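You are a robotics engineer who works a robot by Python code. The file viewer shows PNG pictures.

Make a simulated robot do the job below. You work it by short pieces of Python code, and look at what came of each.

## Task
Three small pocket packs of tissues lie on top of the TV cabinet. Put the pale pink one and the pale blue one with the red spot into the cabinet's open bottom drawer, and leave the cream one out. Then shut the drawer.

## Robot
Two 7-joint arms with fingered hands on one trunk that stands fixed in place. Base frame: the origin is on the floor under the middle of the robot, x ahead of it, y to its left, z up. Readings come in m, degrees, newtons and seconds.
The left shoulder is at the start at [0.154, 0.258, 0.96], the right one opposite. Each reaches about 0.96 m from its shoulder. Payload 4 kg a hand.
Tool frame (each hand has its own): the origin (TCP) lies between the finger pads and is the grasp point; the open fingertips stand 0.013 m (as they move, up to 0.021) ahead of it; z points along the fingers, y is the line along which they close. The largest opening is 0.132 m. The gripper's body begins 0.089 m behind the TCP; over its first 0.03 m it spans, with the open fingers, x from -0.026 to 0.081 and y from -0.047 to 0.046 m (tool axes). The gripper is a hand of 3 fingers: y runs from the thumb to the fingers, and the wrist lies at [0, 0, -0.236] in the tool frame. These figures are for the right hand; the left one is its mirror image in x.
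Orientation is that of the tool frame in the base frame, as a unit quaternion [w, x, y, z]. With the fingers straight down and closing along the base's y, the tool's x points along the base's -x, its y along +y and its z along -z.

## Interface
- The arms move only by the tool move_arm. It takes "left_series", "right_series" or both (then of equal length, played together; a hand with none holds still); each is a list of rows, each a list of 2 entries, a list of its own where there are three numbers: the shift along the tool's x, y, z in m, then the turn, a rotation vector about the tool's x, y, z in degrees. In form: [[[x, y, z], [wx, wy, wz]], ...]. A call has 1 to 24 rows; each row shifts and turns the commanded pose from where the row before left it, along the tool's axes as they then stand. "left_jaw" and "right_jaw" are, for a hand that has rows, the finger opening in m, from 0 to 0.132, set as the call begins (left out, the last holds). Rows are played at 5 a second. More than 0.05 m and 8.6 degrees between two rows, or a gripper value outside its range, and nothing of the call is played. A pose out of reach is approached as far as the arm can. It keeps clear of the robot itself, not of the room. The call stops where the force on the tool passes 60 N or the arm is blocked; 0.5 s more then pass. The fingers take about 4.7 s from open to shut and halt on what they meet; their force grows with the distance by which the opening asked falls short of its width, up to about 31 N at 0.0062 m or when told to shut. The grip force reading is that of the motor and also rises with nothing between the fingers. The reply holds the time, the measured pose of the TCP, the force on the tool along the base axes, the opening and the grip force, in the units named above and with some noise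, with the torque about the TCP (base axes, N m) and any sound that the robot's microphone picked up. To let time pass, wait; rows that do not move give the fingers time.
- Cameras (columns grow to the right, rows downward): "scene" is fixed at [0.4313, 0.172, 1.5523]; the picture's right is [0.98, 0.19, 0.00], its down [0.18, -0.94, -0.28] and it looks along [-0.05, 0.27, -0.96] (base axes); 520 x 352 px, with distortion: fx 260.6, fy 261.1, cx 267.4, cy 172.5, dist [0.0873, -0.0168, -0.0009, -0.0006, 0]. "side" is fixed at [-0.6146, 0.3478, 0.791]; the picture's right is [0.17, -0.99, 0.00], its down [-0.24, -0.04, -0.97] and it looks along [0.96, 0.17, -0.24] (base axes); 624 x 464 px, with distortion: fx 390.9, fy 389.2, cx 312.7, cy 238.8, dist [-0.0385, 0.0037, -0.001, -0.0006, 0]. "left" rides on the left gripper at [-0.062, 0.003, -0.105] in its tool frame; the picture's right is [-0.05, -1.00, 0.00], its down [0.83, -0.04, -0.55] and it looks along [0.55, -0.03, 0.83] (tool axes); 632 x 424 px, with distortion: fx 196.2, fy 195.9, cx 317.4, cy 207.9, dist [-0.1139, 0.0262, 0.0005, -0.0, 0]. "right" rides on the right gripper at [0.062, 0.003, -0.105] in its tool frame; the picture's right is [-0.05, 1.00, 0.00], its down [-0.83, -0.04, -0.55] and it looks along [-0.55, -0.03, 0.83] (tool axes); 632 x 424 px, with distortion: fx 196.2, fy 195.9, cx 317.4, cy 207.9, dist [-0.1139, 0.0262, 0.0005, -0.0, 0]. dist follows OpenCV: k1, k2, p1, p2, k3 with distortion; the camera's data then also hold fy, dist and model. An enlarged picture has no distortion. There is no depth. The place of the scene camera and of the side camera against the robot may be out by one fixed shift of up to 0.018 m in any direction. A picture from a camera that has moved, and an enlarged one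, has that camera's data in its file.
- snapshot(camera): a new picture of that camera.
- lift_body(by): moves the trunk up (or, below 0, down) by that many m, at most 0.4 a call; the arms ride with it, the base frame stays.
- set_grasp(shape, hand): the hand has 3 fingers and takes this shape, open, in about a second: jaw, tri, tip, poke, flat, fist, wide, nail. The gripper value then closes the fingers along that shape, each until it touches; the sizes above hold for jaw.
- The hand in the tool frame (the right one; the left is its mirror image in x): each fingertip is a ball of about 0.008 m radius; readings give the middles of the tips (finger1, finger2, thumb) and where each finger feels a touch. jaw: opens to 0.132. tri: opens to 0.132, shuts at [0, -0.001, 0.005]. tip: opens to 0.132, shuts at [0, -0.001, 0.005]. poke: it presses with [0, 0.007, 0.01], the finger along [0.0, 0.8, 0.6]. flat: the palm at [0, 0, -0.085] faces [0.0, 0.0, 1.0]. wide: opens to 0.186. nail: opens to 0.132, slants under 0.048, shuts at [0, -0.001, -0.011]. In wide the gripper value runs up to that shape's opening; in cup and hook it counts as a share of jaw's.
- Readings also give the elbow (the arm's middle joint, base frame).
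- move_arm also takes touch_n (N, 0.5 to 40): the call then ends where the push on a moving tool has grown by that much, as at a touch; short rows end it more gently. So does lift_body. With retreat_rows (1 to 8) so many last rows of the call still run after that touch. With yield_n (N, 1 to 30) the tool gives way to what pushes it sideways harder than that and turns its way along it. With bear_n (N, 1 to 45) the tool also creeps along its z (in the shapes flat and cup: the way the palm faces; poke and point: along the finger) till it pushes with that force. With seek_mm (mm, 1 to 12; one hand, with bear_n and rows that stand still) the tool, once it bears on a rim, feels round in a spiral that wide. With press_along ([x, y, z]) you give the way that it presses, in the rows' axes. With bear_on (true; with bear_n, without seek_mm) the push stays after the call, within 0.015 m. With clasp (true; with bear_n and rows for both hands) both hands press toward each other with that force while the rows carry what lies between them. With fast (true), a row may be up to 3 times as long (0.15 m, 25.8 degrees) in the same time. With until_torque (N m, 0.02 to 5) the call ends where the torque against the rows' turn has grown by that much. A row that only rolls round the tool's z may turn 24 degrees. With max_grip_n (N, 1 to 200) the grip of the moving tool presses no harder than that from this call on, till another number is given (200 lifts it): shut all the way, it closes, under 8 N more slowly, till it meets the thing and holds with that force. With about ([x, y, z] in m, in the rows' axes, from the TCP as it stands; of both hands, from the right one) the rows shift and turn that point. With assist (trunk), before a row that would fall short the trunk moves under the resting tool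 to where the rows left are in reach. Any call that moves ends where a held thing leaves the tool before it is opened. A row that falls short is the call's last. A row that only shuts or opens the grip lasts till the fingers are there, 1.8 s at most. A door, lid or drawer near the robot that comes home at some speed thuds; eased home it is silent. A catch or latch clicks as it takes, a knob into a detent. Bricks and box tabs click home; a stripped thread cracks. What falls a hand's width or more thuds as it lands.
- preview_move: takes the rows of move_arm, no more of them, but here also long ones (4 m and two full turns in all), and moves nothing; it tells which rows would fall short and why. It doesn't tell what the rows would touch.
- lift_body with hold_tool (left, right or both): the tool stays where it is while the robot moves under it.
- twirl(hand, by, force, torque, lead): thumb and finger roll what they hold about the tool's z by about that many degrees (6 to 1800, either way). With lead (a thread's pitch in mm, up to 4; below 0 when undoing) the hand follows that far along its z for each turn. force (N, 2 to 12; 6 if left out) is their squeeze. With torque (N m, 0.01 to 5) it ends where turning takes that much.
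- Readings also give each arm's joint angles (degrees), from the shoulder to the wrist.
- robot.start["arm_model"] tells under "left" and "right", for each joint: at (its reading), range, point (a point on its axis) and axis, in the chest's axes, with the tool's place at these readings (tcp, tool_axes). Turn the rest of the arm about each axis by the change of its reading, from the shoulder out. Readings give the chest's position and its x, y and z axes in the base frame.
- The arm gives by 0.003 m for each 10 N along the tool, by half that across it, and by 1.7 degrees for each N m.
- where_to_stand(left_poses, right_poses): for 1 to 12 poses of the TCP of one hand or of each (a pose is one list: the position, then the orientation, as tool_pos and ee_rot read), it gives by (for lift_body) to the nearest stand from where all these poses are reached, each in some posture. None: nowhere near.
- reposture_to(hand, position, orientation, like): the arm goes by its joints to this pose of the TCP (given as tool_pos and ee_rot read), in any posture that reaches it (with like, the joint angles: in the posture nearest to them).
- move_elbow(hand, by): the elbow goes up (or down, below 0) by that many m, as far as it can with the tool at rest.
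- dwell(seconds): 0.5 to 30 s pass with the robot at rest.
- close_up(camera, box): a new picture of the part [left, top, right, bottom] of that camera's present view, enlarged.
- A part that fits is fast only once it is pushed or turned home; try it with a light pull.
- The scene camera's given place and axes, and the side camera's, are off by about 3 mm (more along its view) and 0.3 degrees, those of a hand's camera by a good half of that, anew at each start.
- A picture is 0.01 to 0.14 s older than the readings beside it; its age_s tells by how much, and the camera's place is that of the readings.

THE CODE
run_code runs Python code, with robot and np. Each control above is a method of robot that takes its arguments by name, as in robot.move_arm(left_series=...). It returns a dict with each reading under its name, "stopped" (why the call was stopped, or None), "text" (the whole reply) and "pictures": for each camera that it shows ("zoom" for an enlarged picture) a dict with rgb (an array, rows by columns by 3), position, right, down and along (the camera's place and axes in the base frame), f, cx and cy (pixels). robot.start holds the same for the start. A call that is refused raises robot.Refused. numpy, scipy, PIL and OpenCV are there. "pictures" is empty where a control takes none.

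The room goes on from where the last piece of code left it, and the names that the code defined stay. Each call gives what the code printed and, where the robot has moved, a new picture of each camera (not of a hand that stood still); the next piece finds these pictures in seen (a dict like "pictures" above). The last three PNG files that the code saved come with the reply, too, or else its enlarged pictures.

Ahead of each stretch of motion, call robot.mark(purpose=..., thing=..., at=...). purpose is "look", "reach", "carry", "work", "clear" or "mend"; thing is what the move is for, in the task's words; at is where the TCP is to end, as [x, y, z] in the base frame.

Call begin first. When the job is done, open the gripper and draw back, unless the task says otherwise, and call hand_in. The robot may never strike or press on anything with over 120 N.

Request:
begin()

```text
The code runs in /workdir/runs/start0.
time_s: 0.0
left_tool_pos: [0.372, 0.5493, 0.9214]
left_ee_rot: [-0.001, 0.0, 1.0, 0.0]
left_wrist_force: [-0.7, -0.3, 0.3]
left_ft_torque: [0.02, -0.04, 0.03]
left_gripper_width: 0.132
left_grasp_force: 0.1
left_shape: jaw
left_fingertips: [[-0.0126, 0.0749, 0.0054], [0.012, 0.0738, 0.0051], [0.0, -0.0746, 0.0039]]
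left_joint angles: [69.7, 141.9, -44.0, 112.4, -53.2, 87.1, -105.6]
left_elbow: [-0.0054, 0.4869, 1.1587]
right_tool_pos: [0.5618, 0.0595, 0.9057]
right_ee_rot: [0.0, 0.0, 1.0, -0.001]
right_wrist_force: [0.7, 0.4, 1.1]
right_ft_torque: [0.01, 0.02, 0.01]
right_gripper_width: 0.1321
right_grasp_force: 0.0
right_shape: jaw
right_fingertips: [[0.0124, 0.0739, 0.0054], [-0.0119, 0.0741, 0.0053], [-0.0001, -0.0747, 0.0038]]
right_joint angles: [117.6, 9.3, -63.9, 102.9, 97.5, -115.3, 5.5]
right_elbow: [0.4932, -0.2836, 0.9831]
trunk travel left (down, up): [-0.037, 0.424]
chest position: [0.1237, 0.0007, 0.977]
chest axes: [[0.8955, -0.0009, -0.445], [0.0, 1.0, -0.002], [0.445, 0.0018, 0.8955]]
at 0 s; pictures: scene, right, left, side
```

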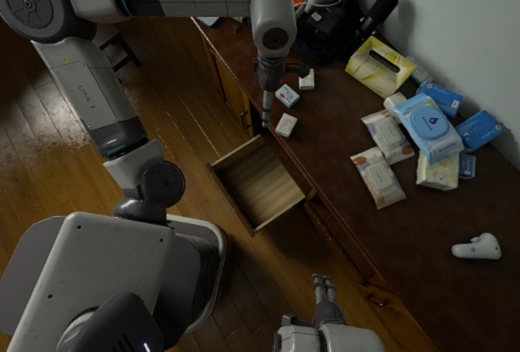

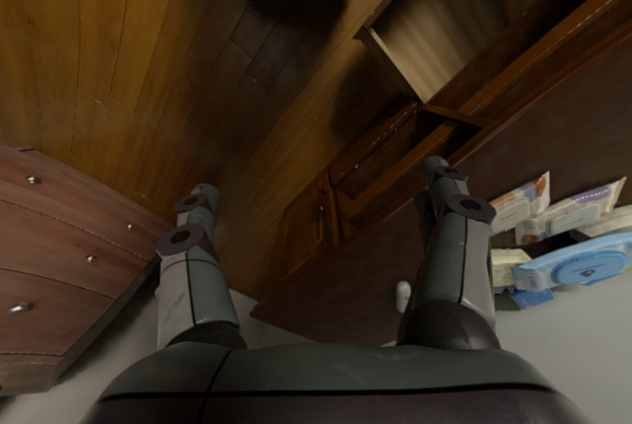

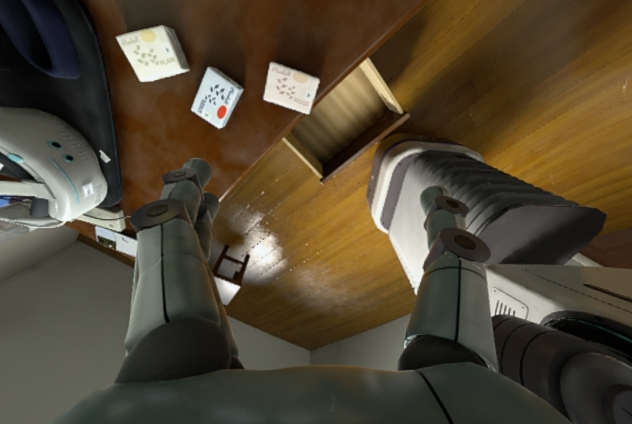

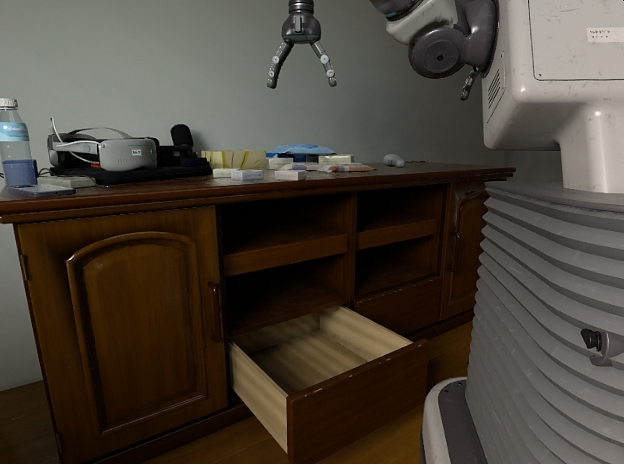

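```python
import numpy as np, cv2
from PIL import Image
print(robot.start.keys())
for k,v in robot.start['pictures'].items():
    print(k,{a:(b if a!='rgb' else b.shape) for a,b in v.items()})
print(robot.start['arm_model'])
z1=robot.close_up(camera='scene',box=[250,50,340,150])
z2=robot.close_up(camera='left',box=[100,10,340,150])
z3=robot.close_up(camera='side',box=[190,130,330,210])
for z in (z1,z2,z3):
    print({a:(b if a!='rgb' else b.shape) for a,b in z['pictures']['zoom'].items()})
```

```text
dict_keys(['stopped', 'text', 'time_s', 'left_tool_pos', 'left_ee_rot', 'left_wrist_force', 'left_ft_torque', 'left_gripper_width', 'left_grasp_force', 'left_shape', 'left_fingertips', 'left_joint angles', 'left_elbow', 'right_tool_pos', 'right_ee_rot', 'right_wrist_force', 'right_ft_torque', 'right_gripper_width', 'right_grasp_force', 'right_shape', 'right_fingertips', 'right_joint angles', 'right_elbow', 'trunk travel left (down, up)', 'chest position', 'chest axes', 'pictures', 'arm_model'])
scene {'position': array([0.4313, 0.172 , 1.5523]), 'right': array([0.9826, 0.1858, 0.    ]), 'down': array([ 0.1786, -0.9444, -0.2761]), 'along': array([-0.0513,  0.2713, -0.9611]), 'f': 260.6, 'cx': 267.4, 'cy': 172.5, 'fy': 261.1, 'dist': array([ 0.0873, -0.0168, -0.0009, -0.0006,  0.    ]), 'model': 'radial', 'age_s': 0.033, 'rgb': (352, 520, 3)}
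right {'position': array([0.5003, 0.0605, 1.0109]), 'right': array([ 0.0522,  0.9986, -0.002 ]), 'down': array([ 0.8313, -0.0424,  0.5543]), 'along': array([ 0.5535, -0.0306, -0.8324]), 'f': 196.2, 'cx': 317.4, 'cy': 207.9, 'fy': 195.9, 'dist': array([-0.1139,  0.0262,  0.0005, -0.    ,  0.    ]), 'model': 'radial', 'age_s': 0.045, 'rgb': (424, 632, 3)}
left {'position': array([0.4319, 0.5542, 1.0251]), 'right': array([ 0.0519, -0.9986,  0.0011]), 'down': array([-0.8293, -0.0424,  0.5572]), 'along': array([-0.5564, -0.0298, -0.8304]), 'f': 196.2, 'cx': 317.4, 'cy': 207.9, 'fy': 195.9, 'dist': array([-0.1139,  0.0262,  0.0005, -0.    ,  0.    ]), 'model': 'radial', 'age_s': 0.016, 'rgb': (424, 632, 3)}
side {'position': array([-0.6146,  0.3478,  0.791 ]), 'right': array([ 0.1719, -0.9851,  0.    ]), 'down': array([-0.2392, -0.0417, -0.9701]), 'along': array([ 0.9556,  0.1668, -0.2428]), 'f': 390.9, 'cx': 312.7, 'cy': 238.8, 'fy': 389.2, 'dist': array([-0.0385,  0.0037, -0.001 , -0.0006,  0.    ]), 'model': 'radial', 'age_s': 0.031, 'rgb': (464, 624, 3)}
{'left': {'at': [69.67, 141.88, -43.95, 112.44, -53.22, 87.11, -105.62], 'range': [[-66.0, 170.0], [-23.0, 147.0], [-147.0, 147.0], [2.0, 144.0], [-164.0, 164.0], [-115.0, 115.0], [-172.0, 172.0]], 'point': [[0.0346, 0.1827, -0.0004], [0.0345, 0.2562, -0.0003], [-0.0409, 0.319, 0.0273], [-0.1963, 0.4827, 0.1084], [-0.105, 0.5393, 0.1688], [0.1341, 0.5447, 0.2745], [0.1588, 0.5449, 0.2253]], 'axis': [[0.0009, -1.0, -0.0018], [0.3425, -0.0014, 0.9395], [0.7397, -0.6161, -0.2706], [0.1793, 0.568, -0.8033], [-0.8819, -0.2692, -0.3872], [-0.242, 0.963, -0.1184], [-0.4487, -0.0029, 0.8937]], 'slides': [False, False, False, False, False, False, False], 'tcp': [0.2402, 0.5454, 0.0633], 'tool_axes': [[-0.8937, -0.0001, -0.4487], [-0.0013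, 1.0, 0.0025], [0.4487, 0.0029, -0.8937]]}, 'right': {'at': [117.58, 9.33, -63.85, 102.85, 97.55, -115.29, 5.5], 'range': [[-66.0, 170.0], [-23.0, 147.0], [-147.0, 147.0], [2.0, 144.0], [-164.0, 164.0], [-115.0, 115.0], [-172.0, 172.0]], 'point': [[0.0349, -0.1866, -0.0011], [0.035, -0.2601, -0.0012], [0.1238, -0.2766, 0.0458], [0.3288, -0.2873, 0.1699], [0.3228, -0.179, 0.2284], [0.3123, 0.0548, 0.345], [0.337, 0.055, 0.2958]], 'axis': [[0.0009, -1.0, -0.0018], [0.4677, 0.002, -0.8839], [0.8723, -0.1622, 0.4612], [-0.4826, -0.4367, 0.7592], [-0.2703, 0.8988, 0.3451], [0.8893, 0.0957, 0.4473], [0.4491, 0.0028, -0.8935]], 'slides': [False, False, False, False, False, False, False], 'tcp': [0.4184, 0.0555, 0.1338], 'tool_axes': [[-0.8935, 0.0001, -0.4491], [-0.0012, 1.0, 0.0025], [0.4491, 0.0028, -0.8935]]}}
{'position': array([0.4313, 0.172 , 1.5523]), 'right': array([0.9826, 0.1858, 0.    ]), 'down': array([ 0.1786, -0.9444, -0.2761]), 'along': array([-0.0513,  0.2713, -0.9611]), 'f': 942.3, 'cx': 160.9, 'cy': 433.6, 'age_s': 0.033, 'rgb': (353, 520, 3)}
{'position': array([0.4319, 0.5542, 1.0251]), 'right': array([ 0.0519, -0.9986,  0.0011]), 'down': array([-0.8293, -0.0424,  0.5572]), 'along': array([-0.5564, -0.0298, -0.8304]), 'f': 453.3, 'cx': 573.6, 'cy': 537.8, 'age_s': 0.016, 'rgb': (421, 632, 3)}
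{'position': array([-0.6146,  0.3478,  0.791 ]), 'right': array([ 0.1719, -0.9851,  0.    ]), 'down': array([-0.2392, -0.0417, -0.9701]), 'along': array([ 0.9556,  0.1668, -0.2428]), 'f': 1733.5, 'cx': 546.9, 'cy': 536.7, 'age_s': 0.031, 'rgb': (458, 624, 3)}
at 0 s; pictures: 002_zoom.png, 003_zoom.png, 004_zoom.png
```

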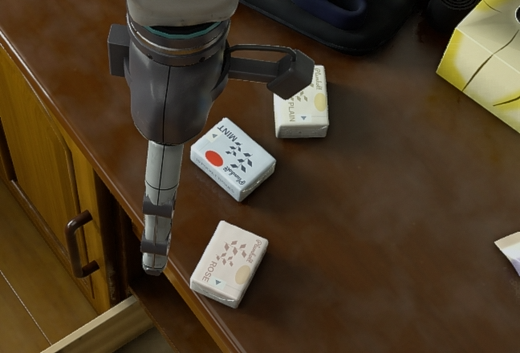

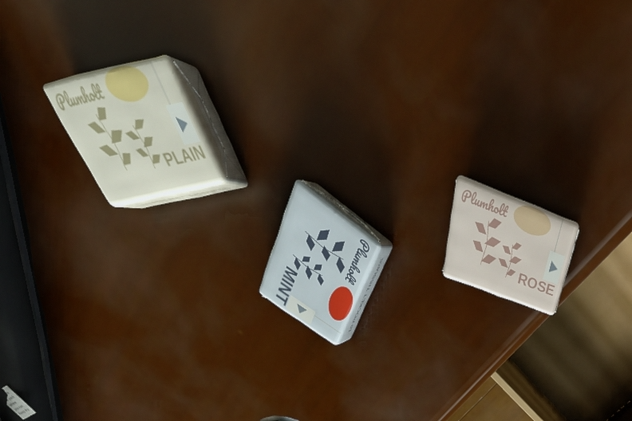

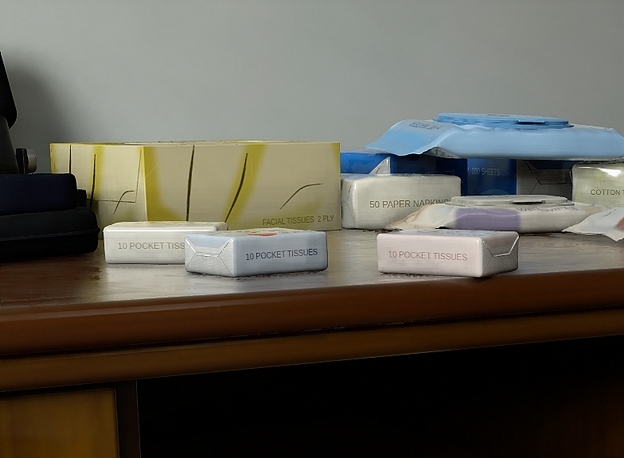

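```python
def ray(p,uv):
    u,v=uv
    if 'dist' in p and p.get('dist') is not None:
        K=np.array([[p['f'],0,p['cx']],[0,p.get('fy',p['f']),p['cy']],[0,0,1]])
        x,y=cv2.undistortPointsIter(np.array([[[u,v]]],float),K,np.array(p['dist'],float),None,None,(3,100,1e-9))[0,0]
    else:
        x,y=(u-p['cx'])/p['f'],(v-p['cy'])/p['f']
    d=x*np.array(p['right'])+y*np.array(p['down'])+np.array(p['along'])
    return np.array(p['position'],float),d/np.linalg.norm(d)
def onz(p,uv,z):
    o,d=ray(p,uv); return o+d*(z-o[2])/d[2]
def tri(*obs):
    A=np.zeros((3,3));b=np.zeros(3);R=[]
    for p,uv in obs:
        o,d=ray(p,uv);M=np.eye(3)-np.outer(d,d);A+=M;b+=M@o;R.append((o,M))
    x=np.linalg.solve(A,b)
    return x,[round(float(np.linalg.norm(M@(x-o))),4) for o,M in R]
def proj(p,X):
    X=np.atleast_2d(X)-np.array(p['position'])
    c=np.stack([X@np.array(p['right']),X@np.array(p['down']),X@np.array(p['along'])],1)
    if p.get('dist') is not None:
        K=np.array([[p['f'],0,p['cx']],[0,p.get('fy',p['f']),p['cy']],[0,0,1]])
        return cv2.projectPoints(c,np.zeros(3),np.zeros(3),K,np.array(p['dist'],float))[0][:,0]
    return np.stack([c[:,0]/c[:,2]*p['f']+p['cx'],c[:,1]/c[:,2]*p['f']+p['cy']],1)
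np.set_printoptions(precision=4,suppress=True)
def zoom(cam,box): return robot.close_up(camera=cam,box=box)['pictures']['zoom']
def show(p,name,g=1.0,s=1,grid=50):
    im=p['rgb'] if isinstance(p,dict) else p
    im=(255*(im/255.)**g).astype(np.uint8)
    im=cv2.resize(im,None,fx=s,fy=s,interpolation=cv2.INTER_CUBIC)
    Image.fromarray(im).save(name)
Z1,Z2,Z3=[z['pictures']['zoom'] for z in (z1,z2,z3)]
S0=robot.start['pictures']
print('mint spot',tri((Z1,(214,158)),(Z2,(341,303))))
print('rose spot',tri((Z1,(243,274)),(Z2,(532,220))))
print('rose tri',tri((Z1,(218.5,283)),(Z2,(553,266))))
print('mint tri',tri((Z1,(214,135)),(Z2,(302,309))))
print('plain tri',tri((Z1,(303,118)),(Z2,(182,124))))
D1=zoom('scene',[195,120,325,250])
D2=zoom('side',[210,280,450,464])
D3=zoom('left',[270,40,430,200])
show(D1,'a.png',0.6,2);show(D2,'b.png',0.6,2);show(D3,'c.png',0.6,2)
```

```text
mint spot (array([0.39  , 0.6835, 0.7422]), [0.0034, 0.0034])
rose spot (array([0.4359, 0.5766, 0.7255]), [0.0009, 0.0009])
rose tri (array([0.4146, 0.565 , 0.7209]), [0.0012, 0.0012])
mint tri (array([0.386 , 0.7057, 0.745 ]), [0.0041, 0.0041])
plain tri (array([0.4628, 0.7203, 0.7743]), [0.003, 0.003])
at 0 s; pictures: a.png, b.png, c.png
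```

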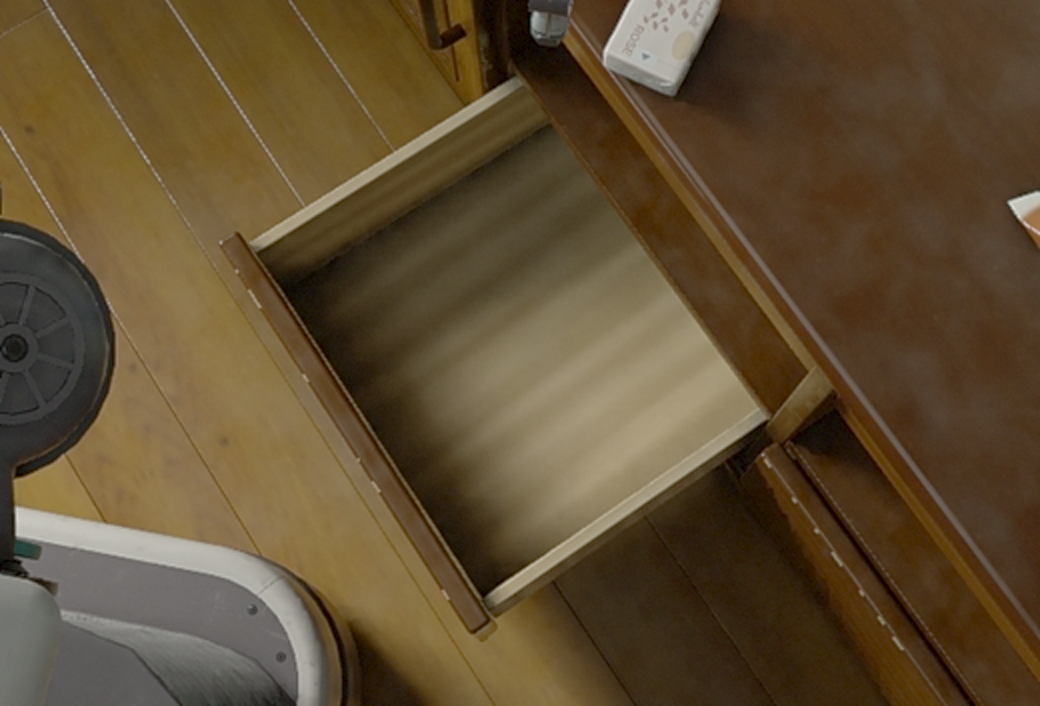

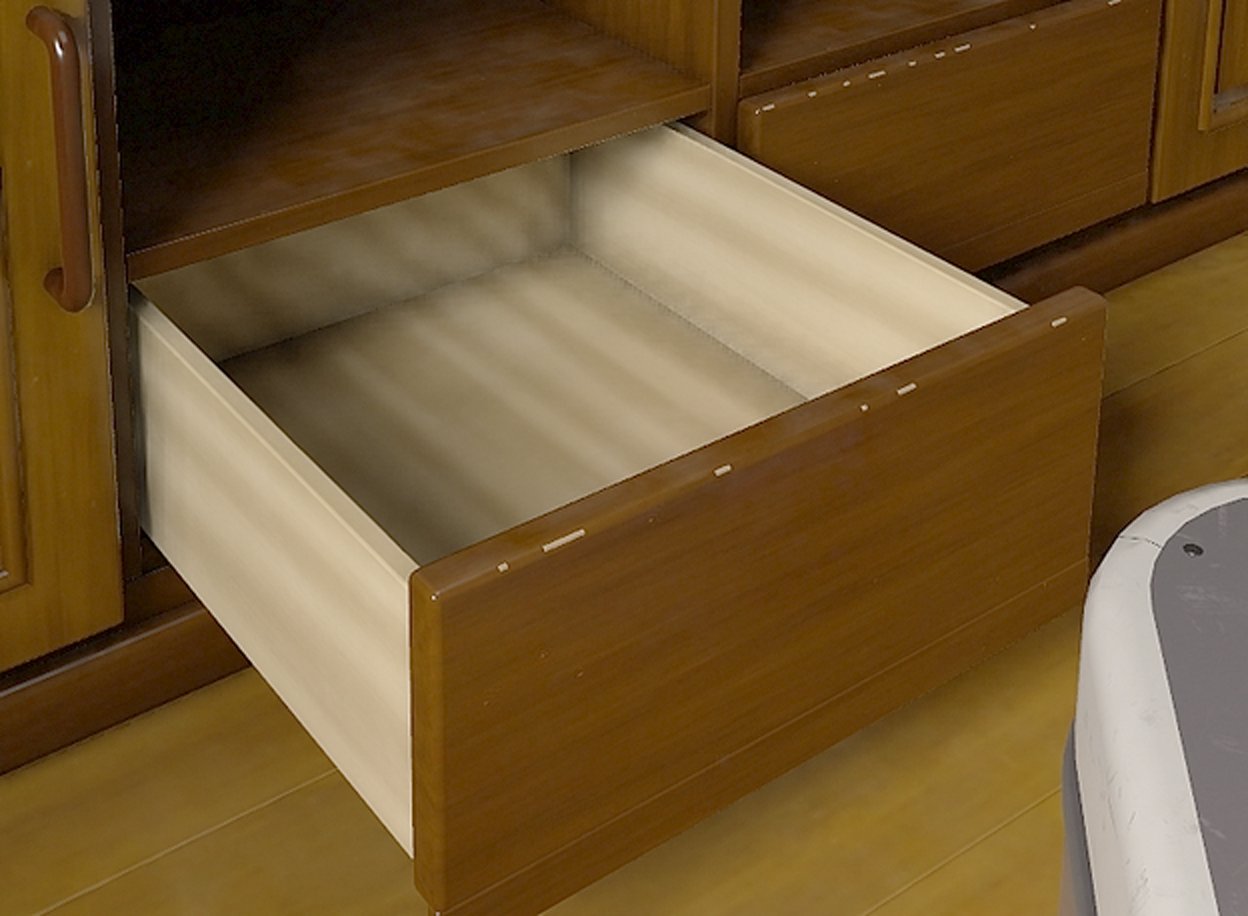

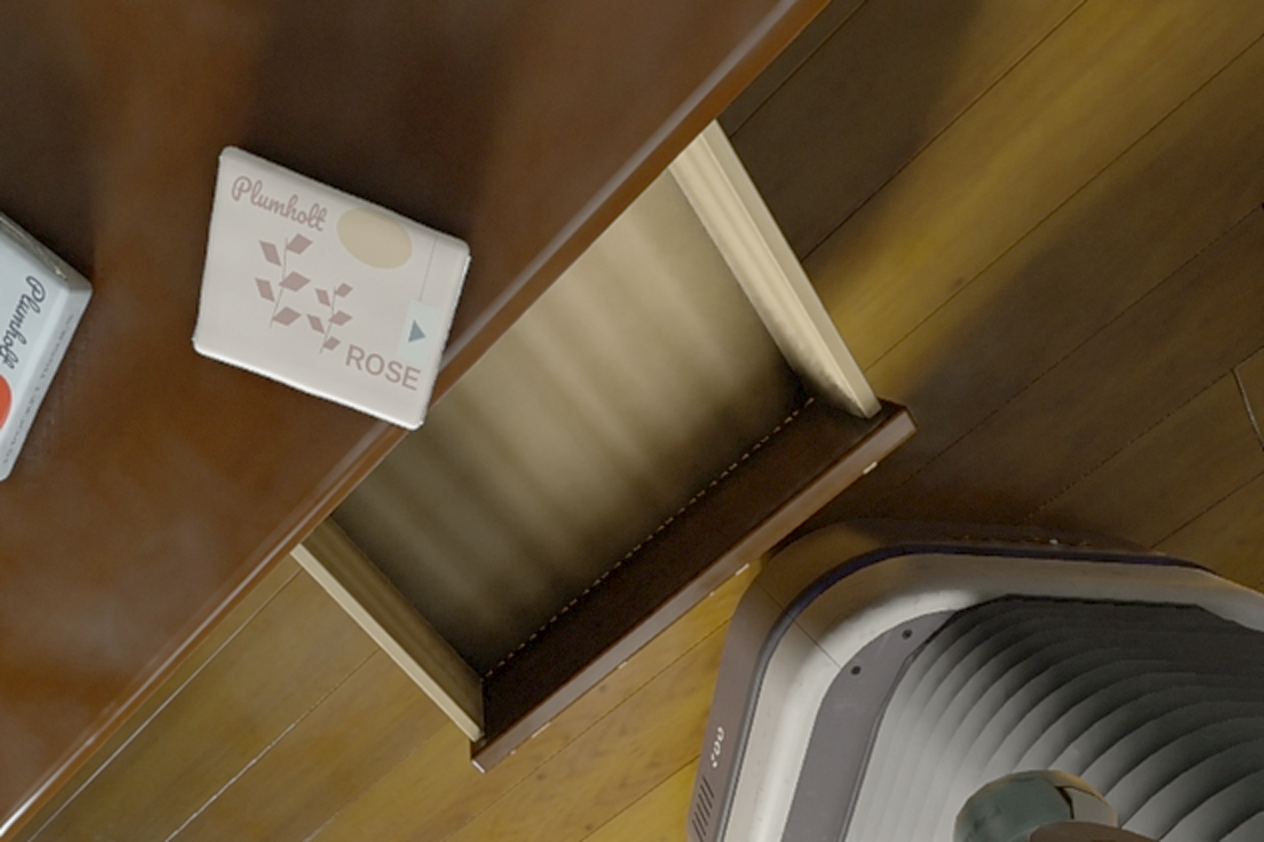

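```python
F1=zoom('side',[255,20,355,100])
F2=zoom('scene',[265,75,315,145])
F3=zoom('side',[225,155,315,195])
show(F1,'a.png',0.7,2);show(F2,'b.png',0.8,2);show(F3,'c.png',0.8,2)
```

```text
at 0 s; pictures: a.png, b.png, c.png
```

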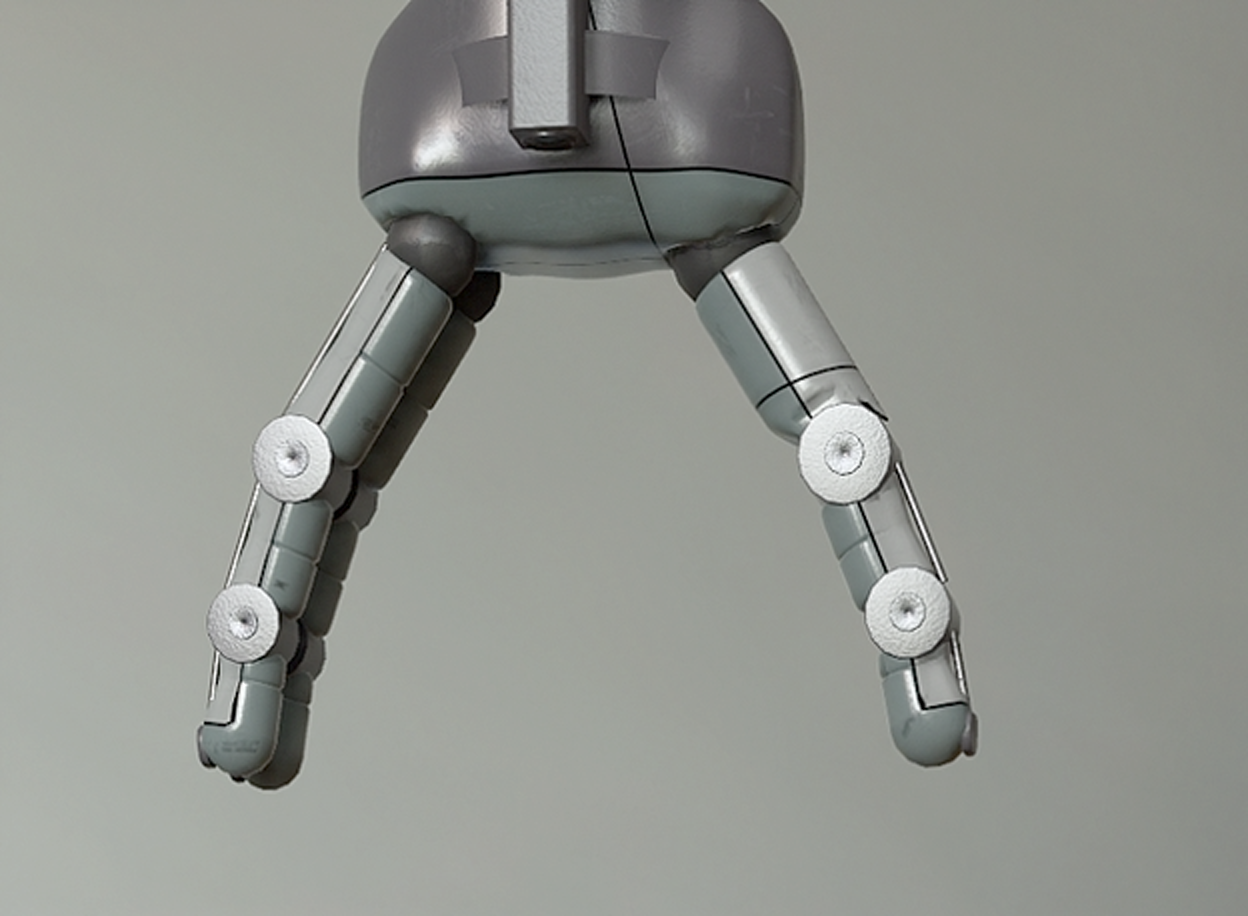

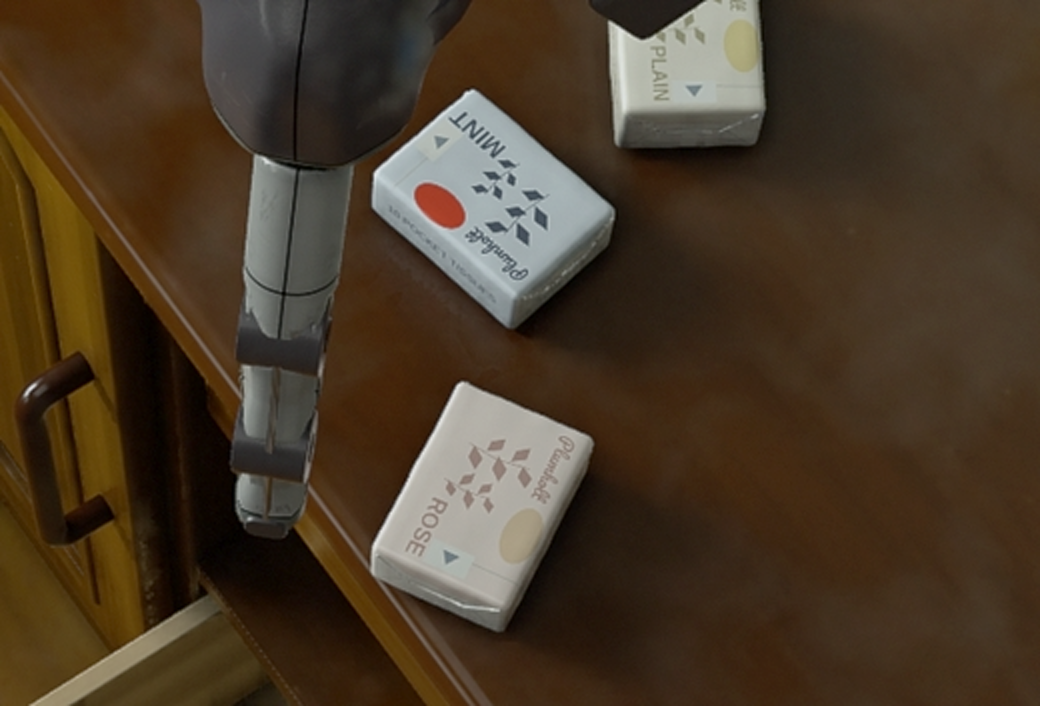

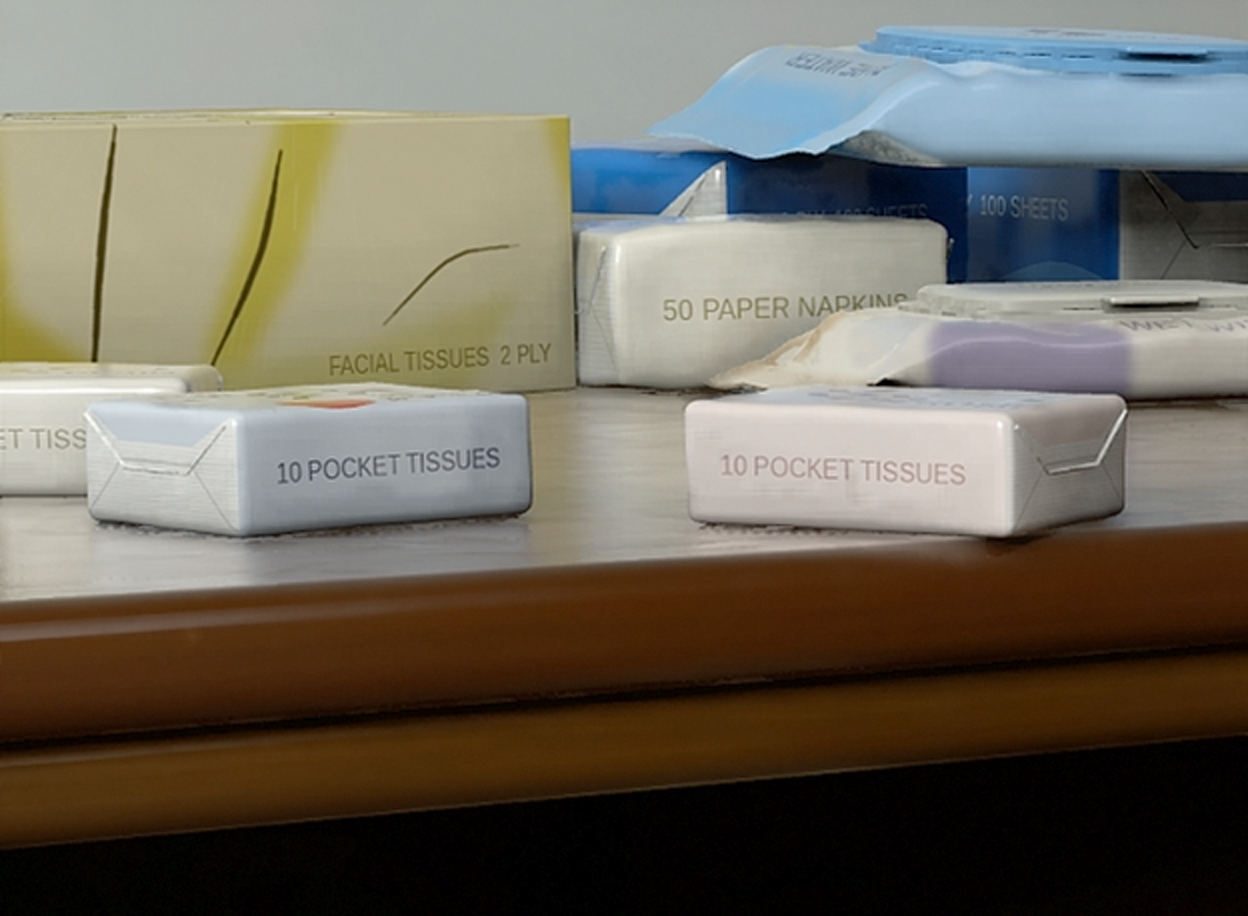

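```python
from scipy.spatial.transform import Rotation as Rot
def Rq(q): return Rot.from_quat([q[1],q[2],q[3],q[0]]).as_matrix()
def qR(R):
    q=Rot.from_matrix(R).as_quat(); return [float(q[3]),float(q[0]),float(q[1]),float(q[2])]
st=robot.start
def tips(st,h): return np.array(st[h+'_tool_pos'])+np.array(st[h+'_fingertips'])@Rq(st[h+'_ee_rot']).T
TL=tips(st,'left');TR=tips(st,'right')
print(TL,TR)
print(proj(F1,TL)*2+.5, proj(F2,TL)*2+.5)
G1=zoom('scene',[295,260,355,320])
G2=zoom('right',[340,0,520,140])
G3=zoom('left',[180,45,330,140])
print(proj(G1,TR)*2+.5)
show(G1,'a.png',0.7,2);show(G2,'b.png',0.55,2);show(G3,'c.png',0.8,2)
```

```text
[[0.3846 0.6242 0.916 ]
 [0.36   0.6231 0.9163]
 [0.372  0.4747 0.9175]] [[ 0.5494  0.1334  0.9002]
 [ 0.5737  0.1336  0.9003]
 [ 0.5619 -0.0152  0.902 ]]
[[258.6979 807.9606]
 [232.8964 791.7841]
 [918.0387 777.446 ]] [[427.6003  44.1177]
 [338.9959  32.3938]
 [281.2695 521.1719]]
[[ 396.9571  190.1397]
 [ 523.245   214.3308]
 [ 353.7664 1080.9271]]
at 0 s; pictures: a.png, b.png, c.png
```

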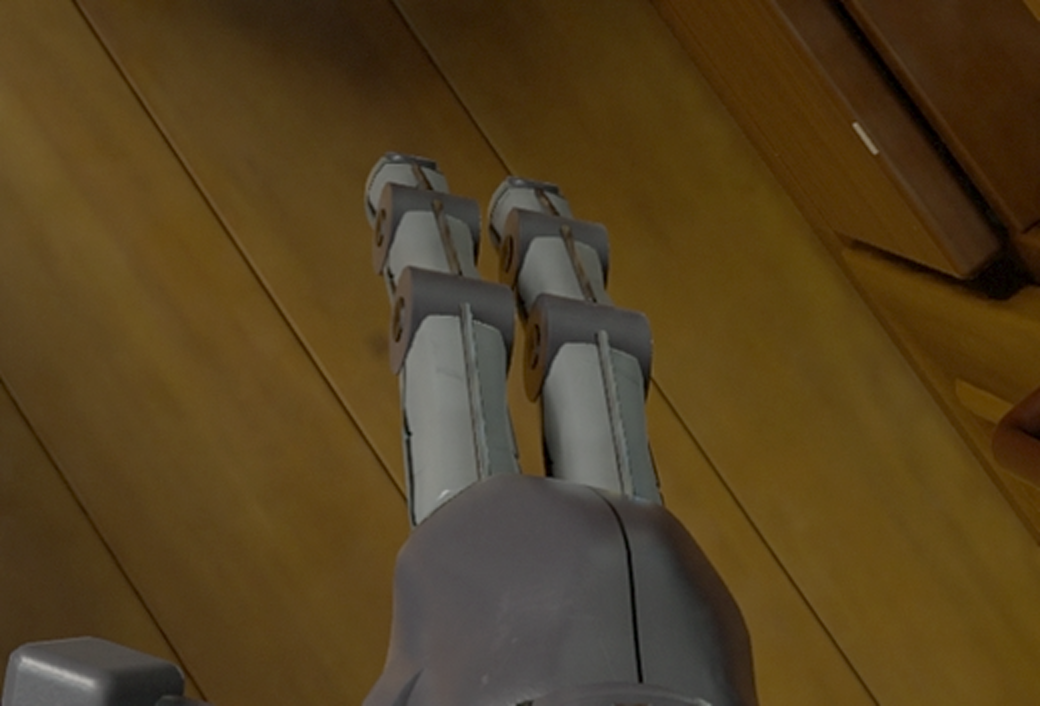

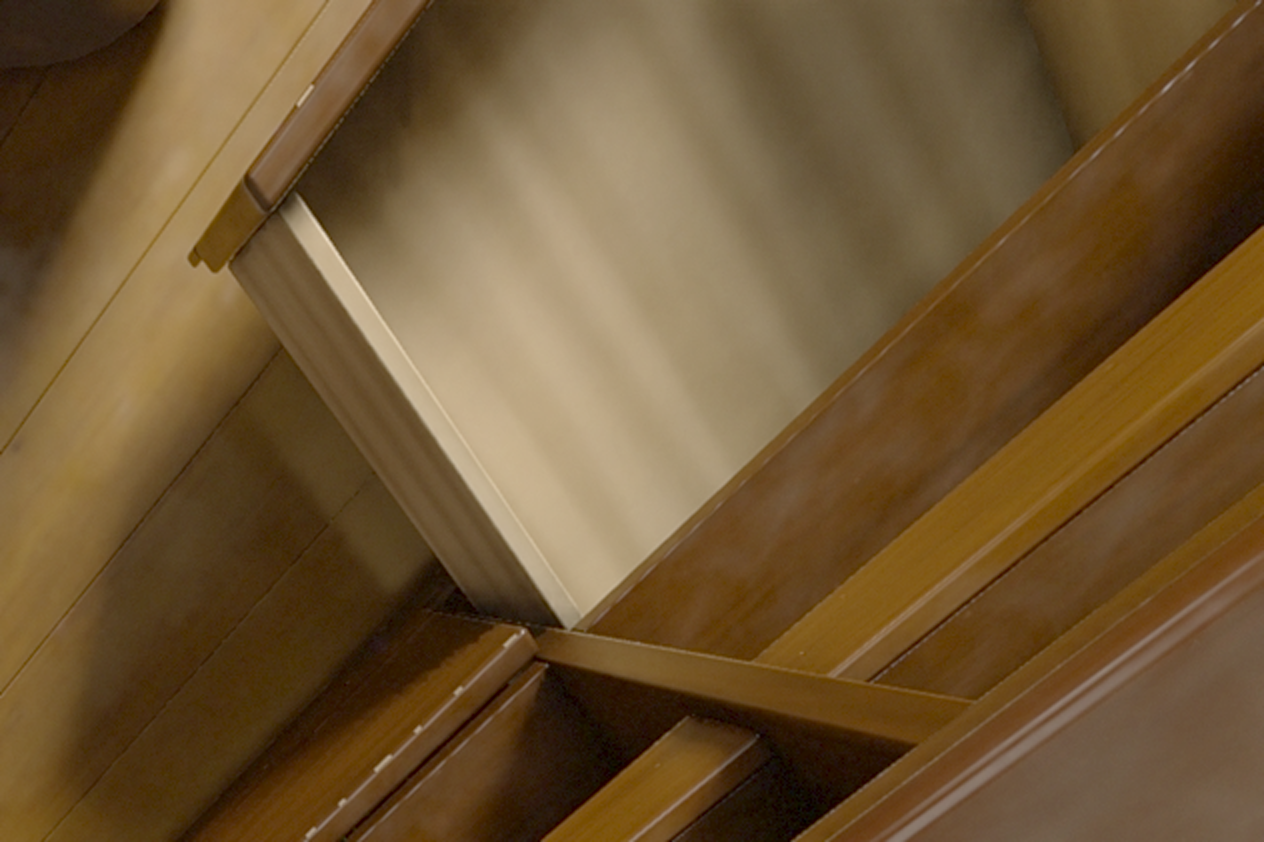

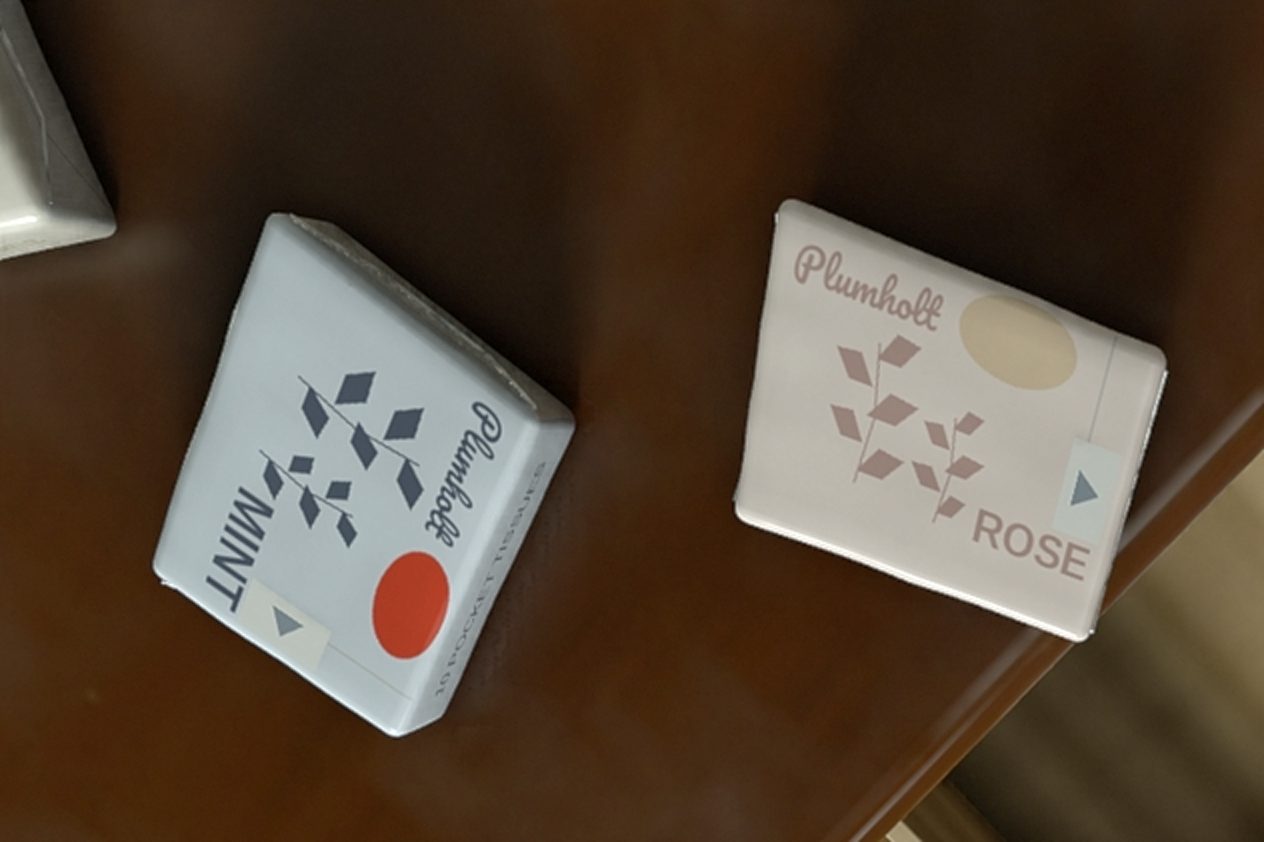

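```python
from scipy.optimize import least_squares
camof={id(F1):'side',id(F3):'side',id(D2):'side',id(Z3):'side',id(F2):'scene',id(G1):'scene',id(D1):'scene',id(Z1):'scene',id(G2):'right',id(G3):'left',id(D3):'left',id(Z2):'left'}
h=lambda u,v:((u-.5)/2,(v-.5)/2)
known=[(TL[0],F1,h(270,753)),(TL[1],F1,h(243,738)),(TL[2],F1,h(927,730)),(TL[2],F2,h(268,503)),(TR[0],G1,h(405,195)),(TR[1],G1,h(530,218))]
pts={
'chip0':[(D1,h(237,272)),(D2,h(503,567)),(D3,h(514,753))],
'chip1':[(D1,h(254,297)),(D2,h(563,541)),(D3,h(540,731))],
'chip2':[(D1,h(305,378)),(D2,h(723,470)),(D3,h(624,665))],
'chip4':[(D1,h(376,486)),(D2,h(906,389)),(D3,h(741,570))],
'chip5':[(D1,h(445,593)),(D2,h(1059,322)),(D3,h(869,467)),(G2,h(305,95))],
'd2chip0':[(D1,h(767,462)),(D2,h(768,107)),(G2,h(511,641))],
'd2chip3':[(D1,h(821,540)),(D2,h(877,75)),(G2,h(383,763))],
'mspot':[(F2,h(440,206)),(G3,h(410,605)),(F3,h(330,404))],
'mtri':[(F2,h(441,141)),(G3,h(286,623))],
'rspot':[(F2,h(521,536)),(G3,h(1018,342))],
'rtri':[(F2,h(450,558)),(G3,h(1082,489))],
'rA':[(F2,h(461,384)),(G3,h(740,512)),(F3,h(692,403))],
'rB':[(F2,h(376,546)),(G3,h(1084,634)),(F3,h(1008,414))],
'rC':[(F2,h(511,603)),(G3,h(1160,355)),(F3,h(1122,398))],
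'rD':[(F2,h(591,439)),(G3,h(788,204))],
'mA':[(F2,h(472,92)),(G3,h(158,570)),(F3,h(92,405))],
'mB':[(F2,h(376,175)),(G3,h(396,732)),(F3,h(238,412))],
'mC':[(F2,h(515,297)),(G3,h(541,421)),(F3,h(522,397))],
'mD':[(F2,h(612,209)),(G3,h(274,217))],
'sideR_in_front':[(D1,h(485,598)),(G2,h(296,194)),(D3,h(868,416))],
}
cams=['scene','side','left','right']
def adj(p,c,x):
    i=cams.index(c); t=x[3+6*i:6+6*i]+(x[:3] if i<2 else 0); R=Rot.from_rotvec(x[6+6*i:9+6*i]).as_matrix()
    q=dict(p); q['position']=np.array(p['position'])+t
    for k in('right','down','along'): q[k]=R@np.array(p[k])
    return q
names=list(pts)
def res(x):
    r=list(x[:3]/0.01)
    for i in range(4):
        r+=list(x[3+6*i:6+6*i]/(0.003 if i<2 else 0.002))+list(x[6+6*i:9+6*i]/np.radians(0.3 if i<2 else 0.25))
    for X,p,uv in known: r+=list((proj(adj(p,camof[id(p)],x),X)[0]-uv)/2.5)
    for j,n in enumerate(names):
        for p,uv in pts[n]: r+=list((proj(adj(p,camof[id(p)],x),x[27+3*j:30+3*j])[0]-uv)/(2 if n[1] in 'ABCD' else 1))
    return np.array(r)
x0=np.concatenate([np.zeros(27)]+[tri(*pts[n])[0] for n in names])
sol=least_squares(res,x0,x_scale=0.01); XB=sol.x
print(sol.cost, XB[:3]); print(XB[3:27].reshape(4,6))
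P={n:XB[27+3*j:30+3*j] for j,n in enumerate(names)}
for n in P: print(n,P[n])
print(np.round(sol.fun,1))
```

```text
40.652583019309425 [-0.0004  0.0037 -0.0088]
[[-0.0004  0.0017 -0.0008 -0.008  -0.0023 -0.0054]
 [ 0.0004 -0.0014 -0.      0.0004  0.0016  0.0003]
 [ 0.0012  0.0013 -0.0009 -0.0031  0.0006 -0.0041]
 [-0.0001  0.0022 -0.0018  0.0057 -0.0006  0.0044]]
chip0 [0.0697 0.4849 0.2718]
chip1 [0.0917 0.4631 0.2716]
chip2 [0.1556 0.3985 0.2717]
chip4 [0.2396 0.315  0.2714]
chip5 [0.3189 0.2346 0.2716]
d2chip0 [0.576  0.401  0.2718]
d2chip3 [0.6428 0.3316 0.2721]
mspot [0.3897 0.6987 0.7045]
mtri [0.3859 0.7218 0.7096]
rspot [0.4381 0.5784 0.7049]
rtri [0.4156 0.5663 0.7042]
rA [0.4086 0.632  0.704 ]
rB [0.3904 0.5656 0.7041]
rC [0.4376 0.5528 0.7039]
rD [0.4558 0.6181 0.7061]
mA [0.3932 0.7477 0.7032]
mB [0.3654 0.7078 0.7044]
mC [0.4214 0.6688 0.7034]
mD [0.4496 0.7067 0.708 ]
sideR_in_front [0.3522 0.2381 0.2541]
[-0.   0.4 -0.9 -0.1  0.6 -0.3 -1.5 -0.4 -1.   0.1 -0.5 -0.   0.1  0.3
  0.1  0.6  0.6 -0.4 -0.7  0.1 -1.  -0.1  1.1 -0.9  1.3 -0.1  1.  -0.2
  1.1  0.   0.6  0.7 -0.9  0.8 -0.3 -0.4 -0.6  0.2 -0.4 -0.4 -0.3  0.
 -0.   0.1 -0.4 -0.2  0.5 -0.4 -0.1  0.3 -0.1  0.1 -0.2  0.3 -0.  -0.4
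  0.1 -0.1 -0.6  0.2  0.1  0.2 -0.2 -0.1 -0.5  0.3 -0.  -0.   0.8  0.1
  0.5 -1.7 -1.9  0.5 -0.1 -0.6  1.1  3.3  4.5 -1.4  0.1  1.7 -2.7 -0.2
  0.4  0.8 -0.5 -1.  -0.4 -0.2 -0.2  0.1 -0.1  0.1  0.  -0.   0.   0.1
  0.  -0.   0.1  0.1 -0.   0.1  0.  -0.1 -0.   0.2  0.5 -0.3  0.2  0.
 -0.1 -0.9  0.6 -0.4 -0.3  0.1 -0.2 -0.1 -0.  -0.  -0.  -0.1 -0.1 -0.1
  0.   0.2  0.1  0.1 -0.3 -0.2  0.1  0.3  0.2 -0.1  0.1 -1.3  0.4  1.3
  0.4 -0.1  0.  -0.  -0.  -0.5 -1.  -0.3  0.4  0.4  0.3]
at 0 s; pictures: none, as the robot has not moved
```

```python
A=lambda p,c=None: adj(p,c or camof[id(p)],XB)
u=P['chip5']-P['chip0'];u[2]=0;u/=np.linalg.norm(u); n=np.array([-u[1],u[0],0]); ez=np.array([0,0,1.])
C=np.stack([u,n,ez]); print(u,n)
cab=lambda X: C@np.array(X)
def onplane(p,uv,nrm,dv):
    o,d=ray(p,uv); return o+d*(dv-o@nrm)/(d@nrm)
for k in P: print(k,cab(P[k]))
ur=cab(P['sideR_in_front'])[0]
print('floor at right wall',[cab(onplane(A(D2),h(*q),u,ur)) for q in [(572,247),(805,398),(668,125),(1010,313)]])
print('left wall top',[cab(onz(A(D1),h(*q),0.256)) for q in [(257,252),(523,87),(248,242),(515,77),(757,409),(768,420)]])
nf=cab(P['chip2'])[1]-0.002
print('front',[cab(onplane(A(D2),h(*q),n,nf)) for q in [(437,597),(1106,303),(440,908),(1087,558),(1085,600)]])
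print('front top',[cab(onz(A(D1),h(*q),0.274)) for q in [(220,243),(237,232),(473,634),(491,622)]])
# pack bottom
print('pack bottom',onplane(A(F3),h(1008,537),np.array([1,0,0.]),0.389),onplane(A(F3),h(240,537),np.array([1,0,0.]),0.364))
print('top edge',[cab(onz(A(F2),h(*q),0.675)) for q in [(0,98),(140,283),(470,705)]],[cab(onz(A(D3),h(*q),0.67)) for q in [(830,0),(716,120),(292,553)]])
for nm in 'rm':
    cs=np.array([onz(A(G3),dict((id(p),uv) for p,uv in pts[nm+c])[id(G3)],0.7045) for c in 'ABCD'])
    cs2=np.array([onz(A(F2),dict((id(p),uv) for p,uv in pts[nm+c])[id(F2)],0.7045) for c in 'ABCD'])
    for c in (cs,cs2):
        e1=(c[1]-c[0]+c[2]-c[3])/2;e2=(c[3]-c[0]+c[2]-c[1])/2
        print(nm,c.mean(0),np.linalg.norm(e1),np.degrees(np.arctan2(e1[1],e1[0])),np.linalg.norm(e2),np.degrees(np.arctan2(e2[1],e2[0])))
print('plain',[onz(A(Z2),q,0.7045) for q in [(44,85),(167,55),(223,182),(112,206)]])
print('robot base', [onz(A(D1),h(*q),0.28) for q in [(20,510),(240,550),(330,620),(345,690)]], tri((A(D1),h(252,608)),(A(D3),h(856,670))), tri((A(D1),h(252,608)),(A(D2),h(1192,550))))
show(S0['scene'],'a.png',0.6,2.5);show(S0['side'],'b.png',0.6,2);show(S0['left'],'c.png',0.6,2)
```

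```text
[ 0.7054 -0.7088  0.    ] [0.7088 0.7054 0.    ]
chip0 [-0.2946  0.3915  0.2718]
chip1 [-0.2636  0.3917  0.2716]
chip2 [-0.1727  0.3914  0.2717]
chip4 [-0.0543  0.392   0.2714]
chip5 [0.0587 0.3915 0.2716]
d2chip0 [0.1221 0.6911 0.2718]
d2chip3 [0.2184 0.6895 0.2721]
mspot [-0.2204  0.7691  0.7045]
mtri [-0.2395  0.7827  0.7096]
rspot [-0.101   0.7185  0.7049]
rtri [-0.1083  0.6941  0.7042]
rA [-0.1597  0.7354  0.704 ]
rB [-0.1255  0.6757  0.7041]
rC [-0.0832  0.7001  0.7039]
rD [-0.1166  0.7591  0.7061]
mA [-0.2527  0.8061  0.7032]
mB [-0.244   0.7583  0.7044]
mC [-0.1768  0.7704  0.7034]
mD [-0.1837  0.8172  0.708 ]
sideR_in_front [0.0797 0.4176 0.2541]
floor at right wall [array([0.0797, 0.8569, 0.1107]), array([0.0797, 0.6023, 0.1127]), array([0.0797, 0.7459, 0.2495]), array([0.0797, 0.4421, 0.2468])]
left wall top [array([-0.3057,  0.417 ,  0.256 ]), array([-0.3031,  0.718 ,  0.256 ]), array([-0.319 ,  0.4151,  0.256 ]), array([-0.3162,  0.7175,  0.256 ]), array([0.0817, 0.7164, 0.256 ]), array([0.0955, 0.7186, 0.256 ])]
front [array([-0.3288,  0.3894,  0.2731]), array([0.0933, 0.3894, 0.2726]), array([-0.3298,  0.3894,  0.1187]), array([0.0946, 0.3894, 0.1153]), array([0.0958, 0.3894, 0.0878])]
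front top [array([-0.326 ,  0.3933,  0.274 ]), array([-0.3262,  0.4119,  0.274 ]), array([0.1025, 0.3921, 0.274 ]), array([0.1029, 0.4105, 0.274 ])]
pack bottom [0.389  0.5656 0.6812] [0.364  0.7083 0.6813]
top edge [array([-0.3639,  0.6729,  0.675 ]), array([-0.2705,  0.6732,  0.675 ]), array([-0.0693,  0.6769,  0.675 ])] [array([0.0324, 0.6733, 0.67  ]), array([-0.0062,  0.6727,  0.67  ]), array([-0.194,  0.673,  0.67 ])]
r [0.4231 0.5921 0.7045] 0.06873758923239046 -105.44806305211779 0.04881514188709236 -15.681228509806825
r [0.4233 0.5926 0.7045] 0.06789317050473122 -105.34193428904483 0.049659389202792656 -14.603108794062948
m [0.4076 0.7075 0.7045] 0.048890128184610006 -124.90284590205535 0.06873341874838872 -34.950841597468674
m [0.4075 0.7078 0.7045] 0.0489397040536565 -125.11262593280817 0.06814206038020328 -34.259670814676795
plain [array([0.4826, 0.8252, 0.7045]), array([0.4965, 0.7583, 0.7045]), array([0.4474, 0.7496, 0.7045]), array([0.4334, 0.8165, 0.7045])]
robot base [array([-0.0626,  0.2359,  0.28  ]), array([0.1362, 0.237 , 0.28  ]), array([0.2269, 0.193 , 0.28  ]), array([0.2525, 0.1386, 0.28  ])] (array([0.1539, 0.1907, 0.2557]), [0.0008, 0.0008]) (array([0.1534, 0.1913, 0.2567]), [0.0003, 0.0003])
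at 0 s; pictures: a.png, b.png, c.png
```

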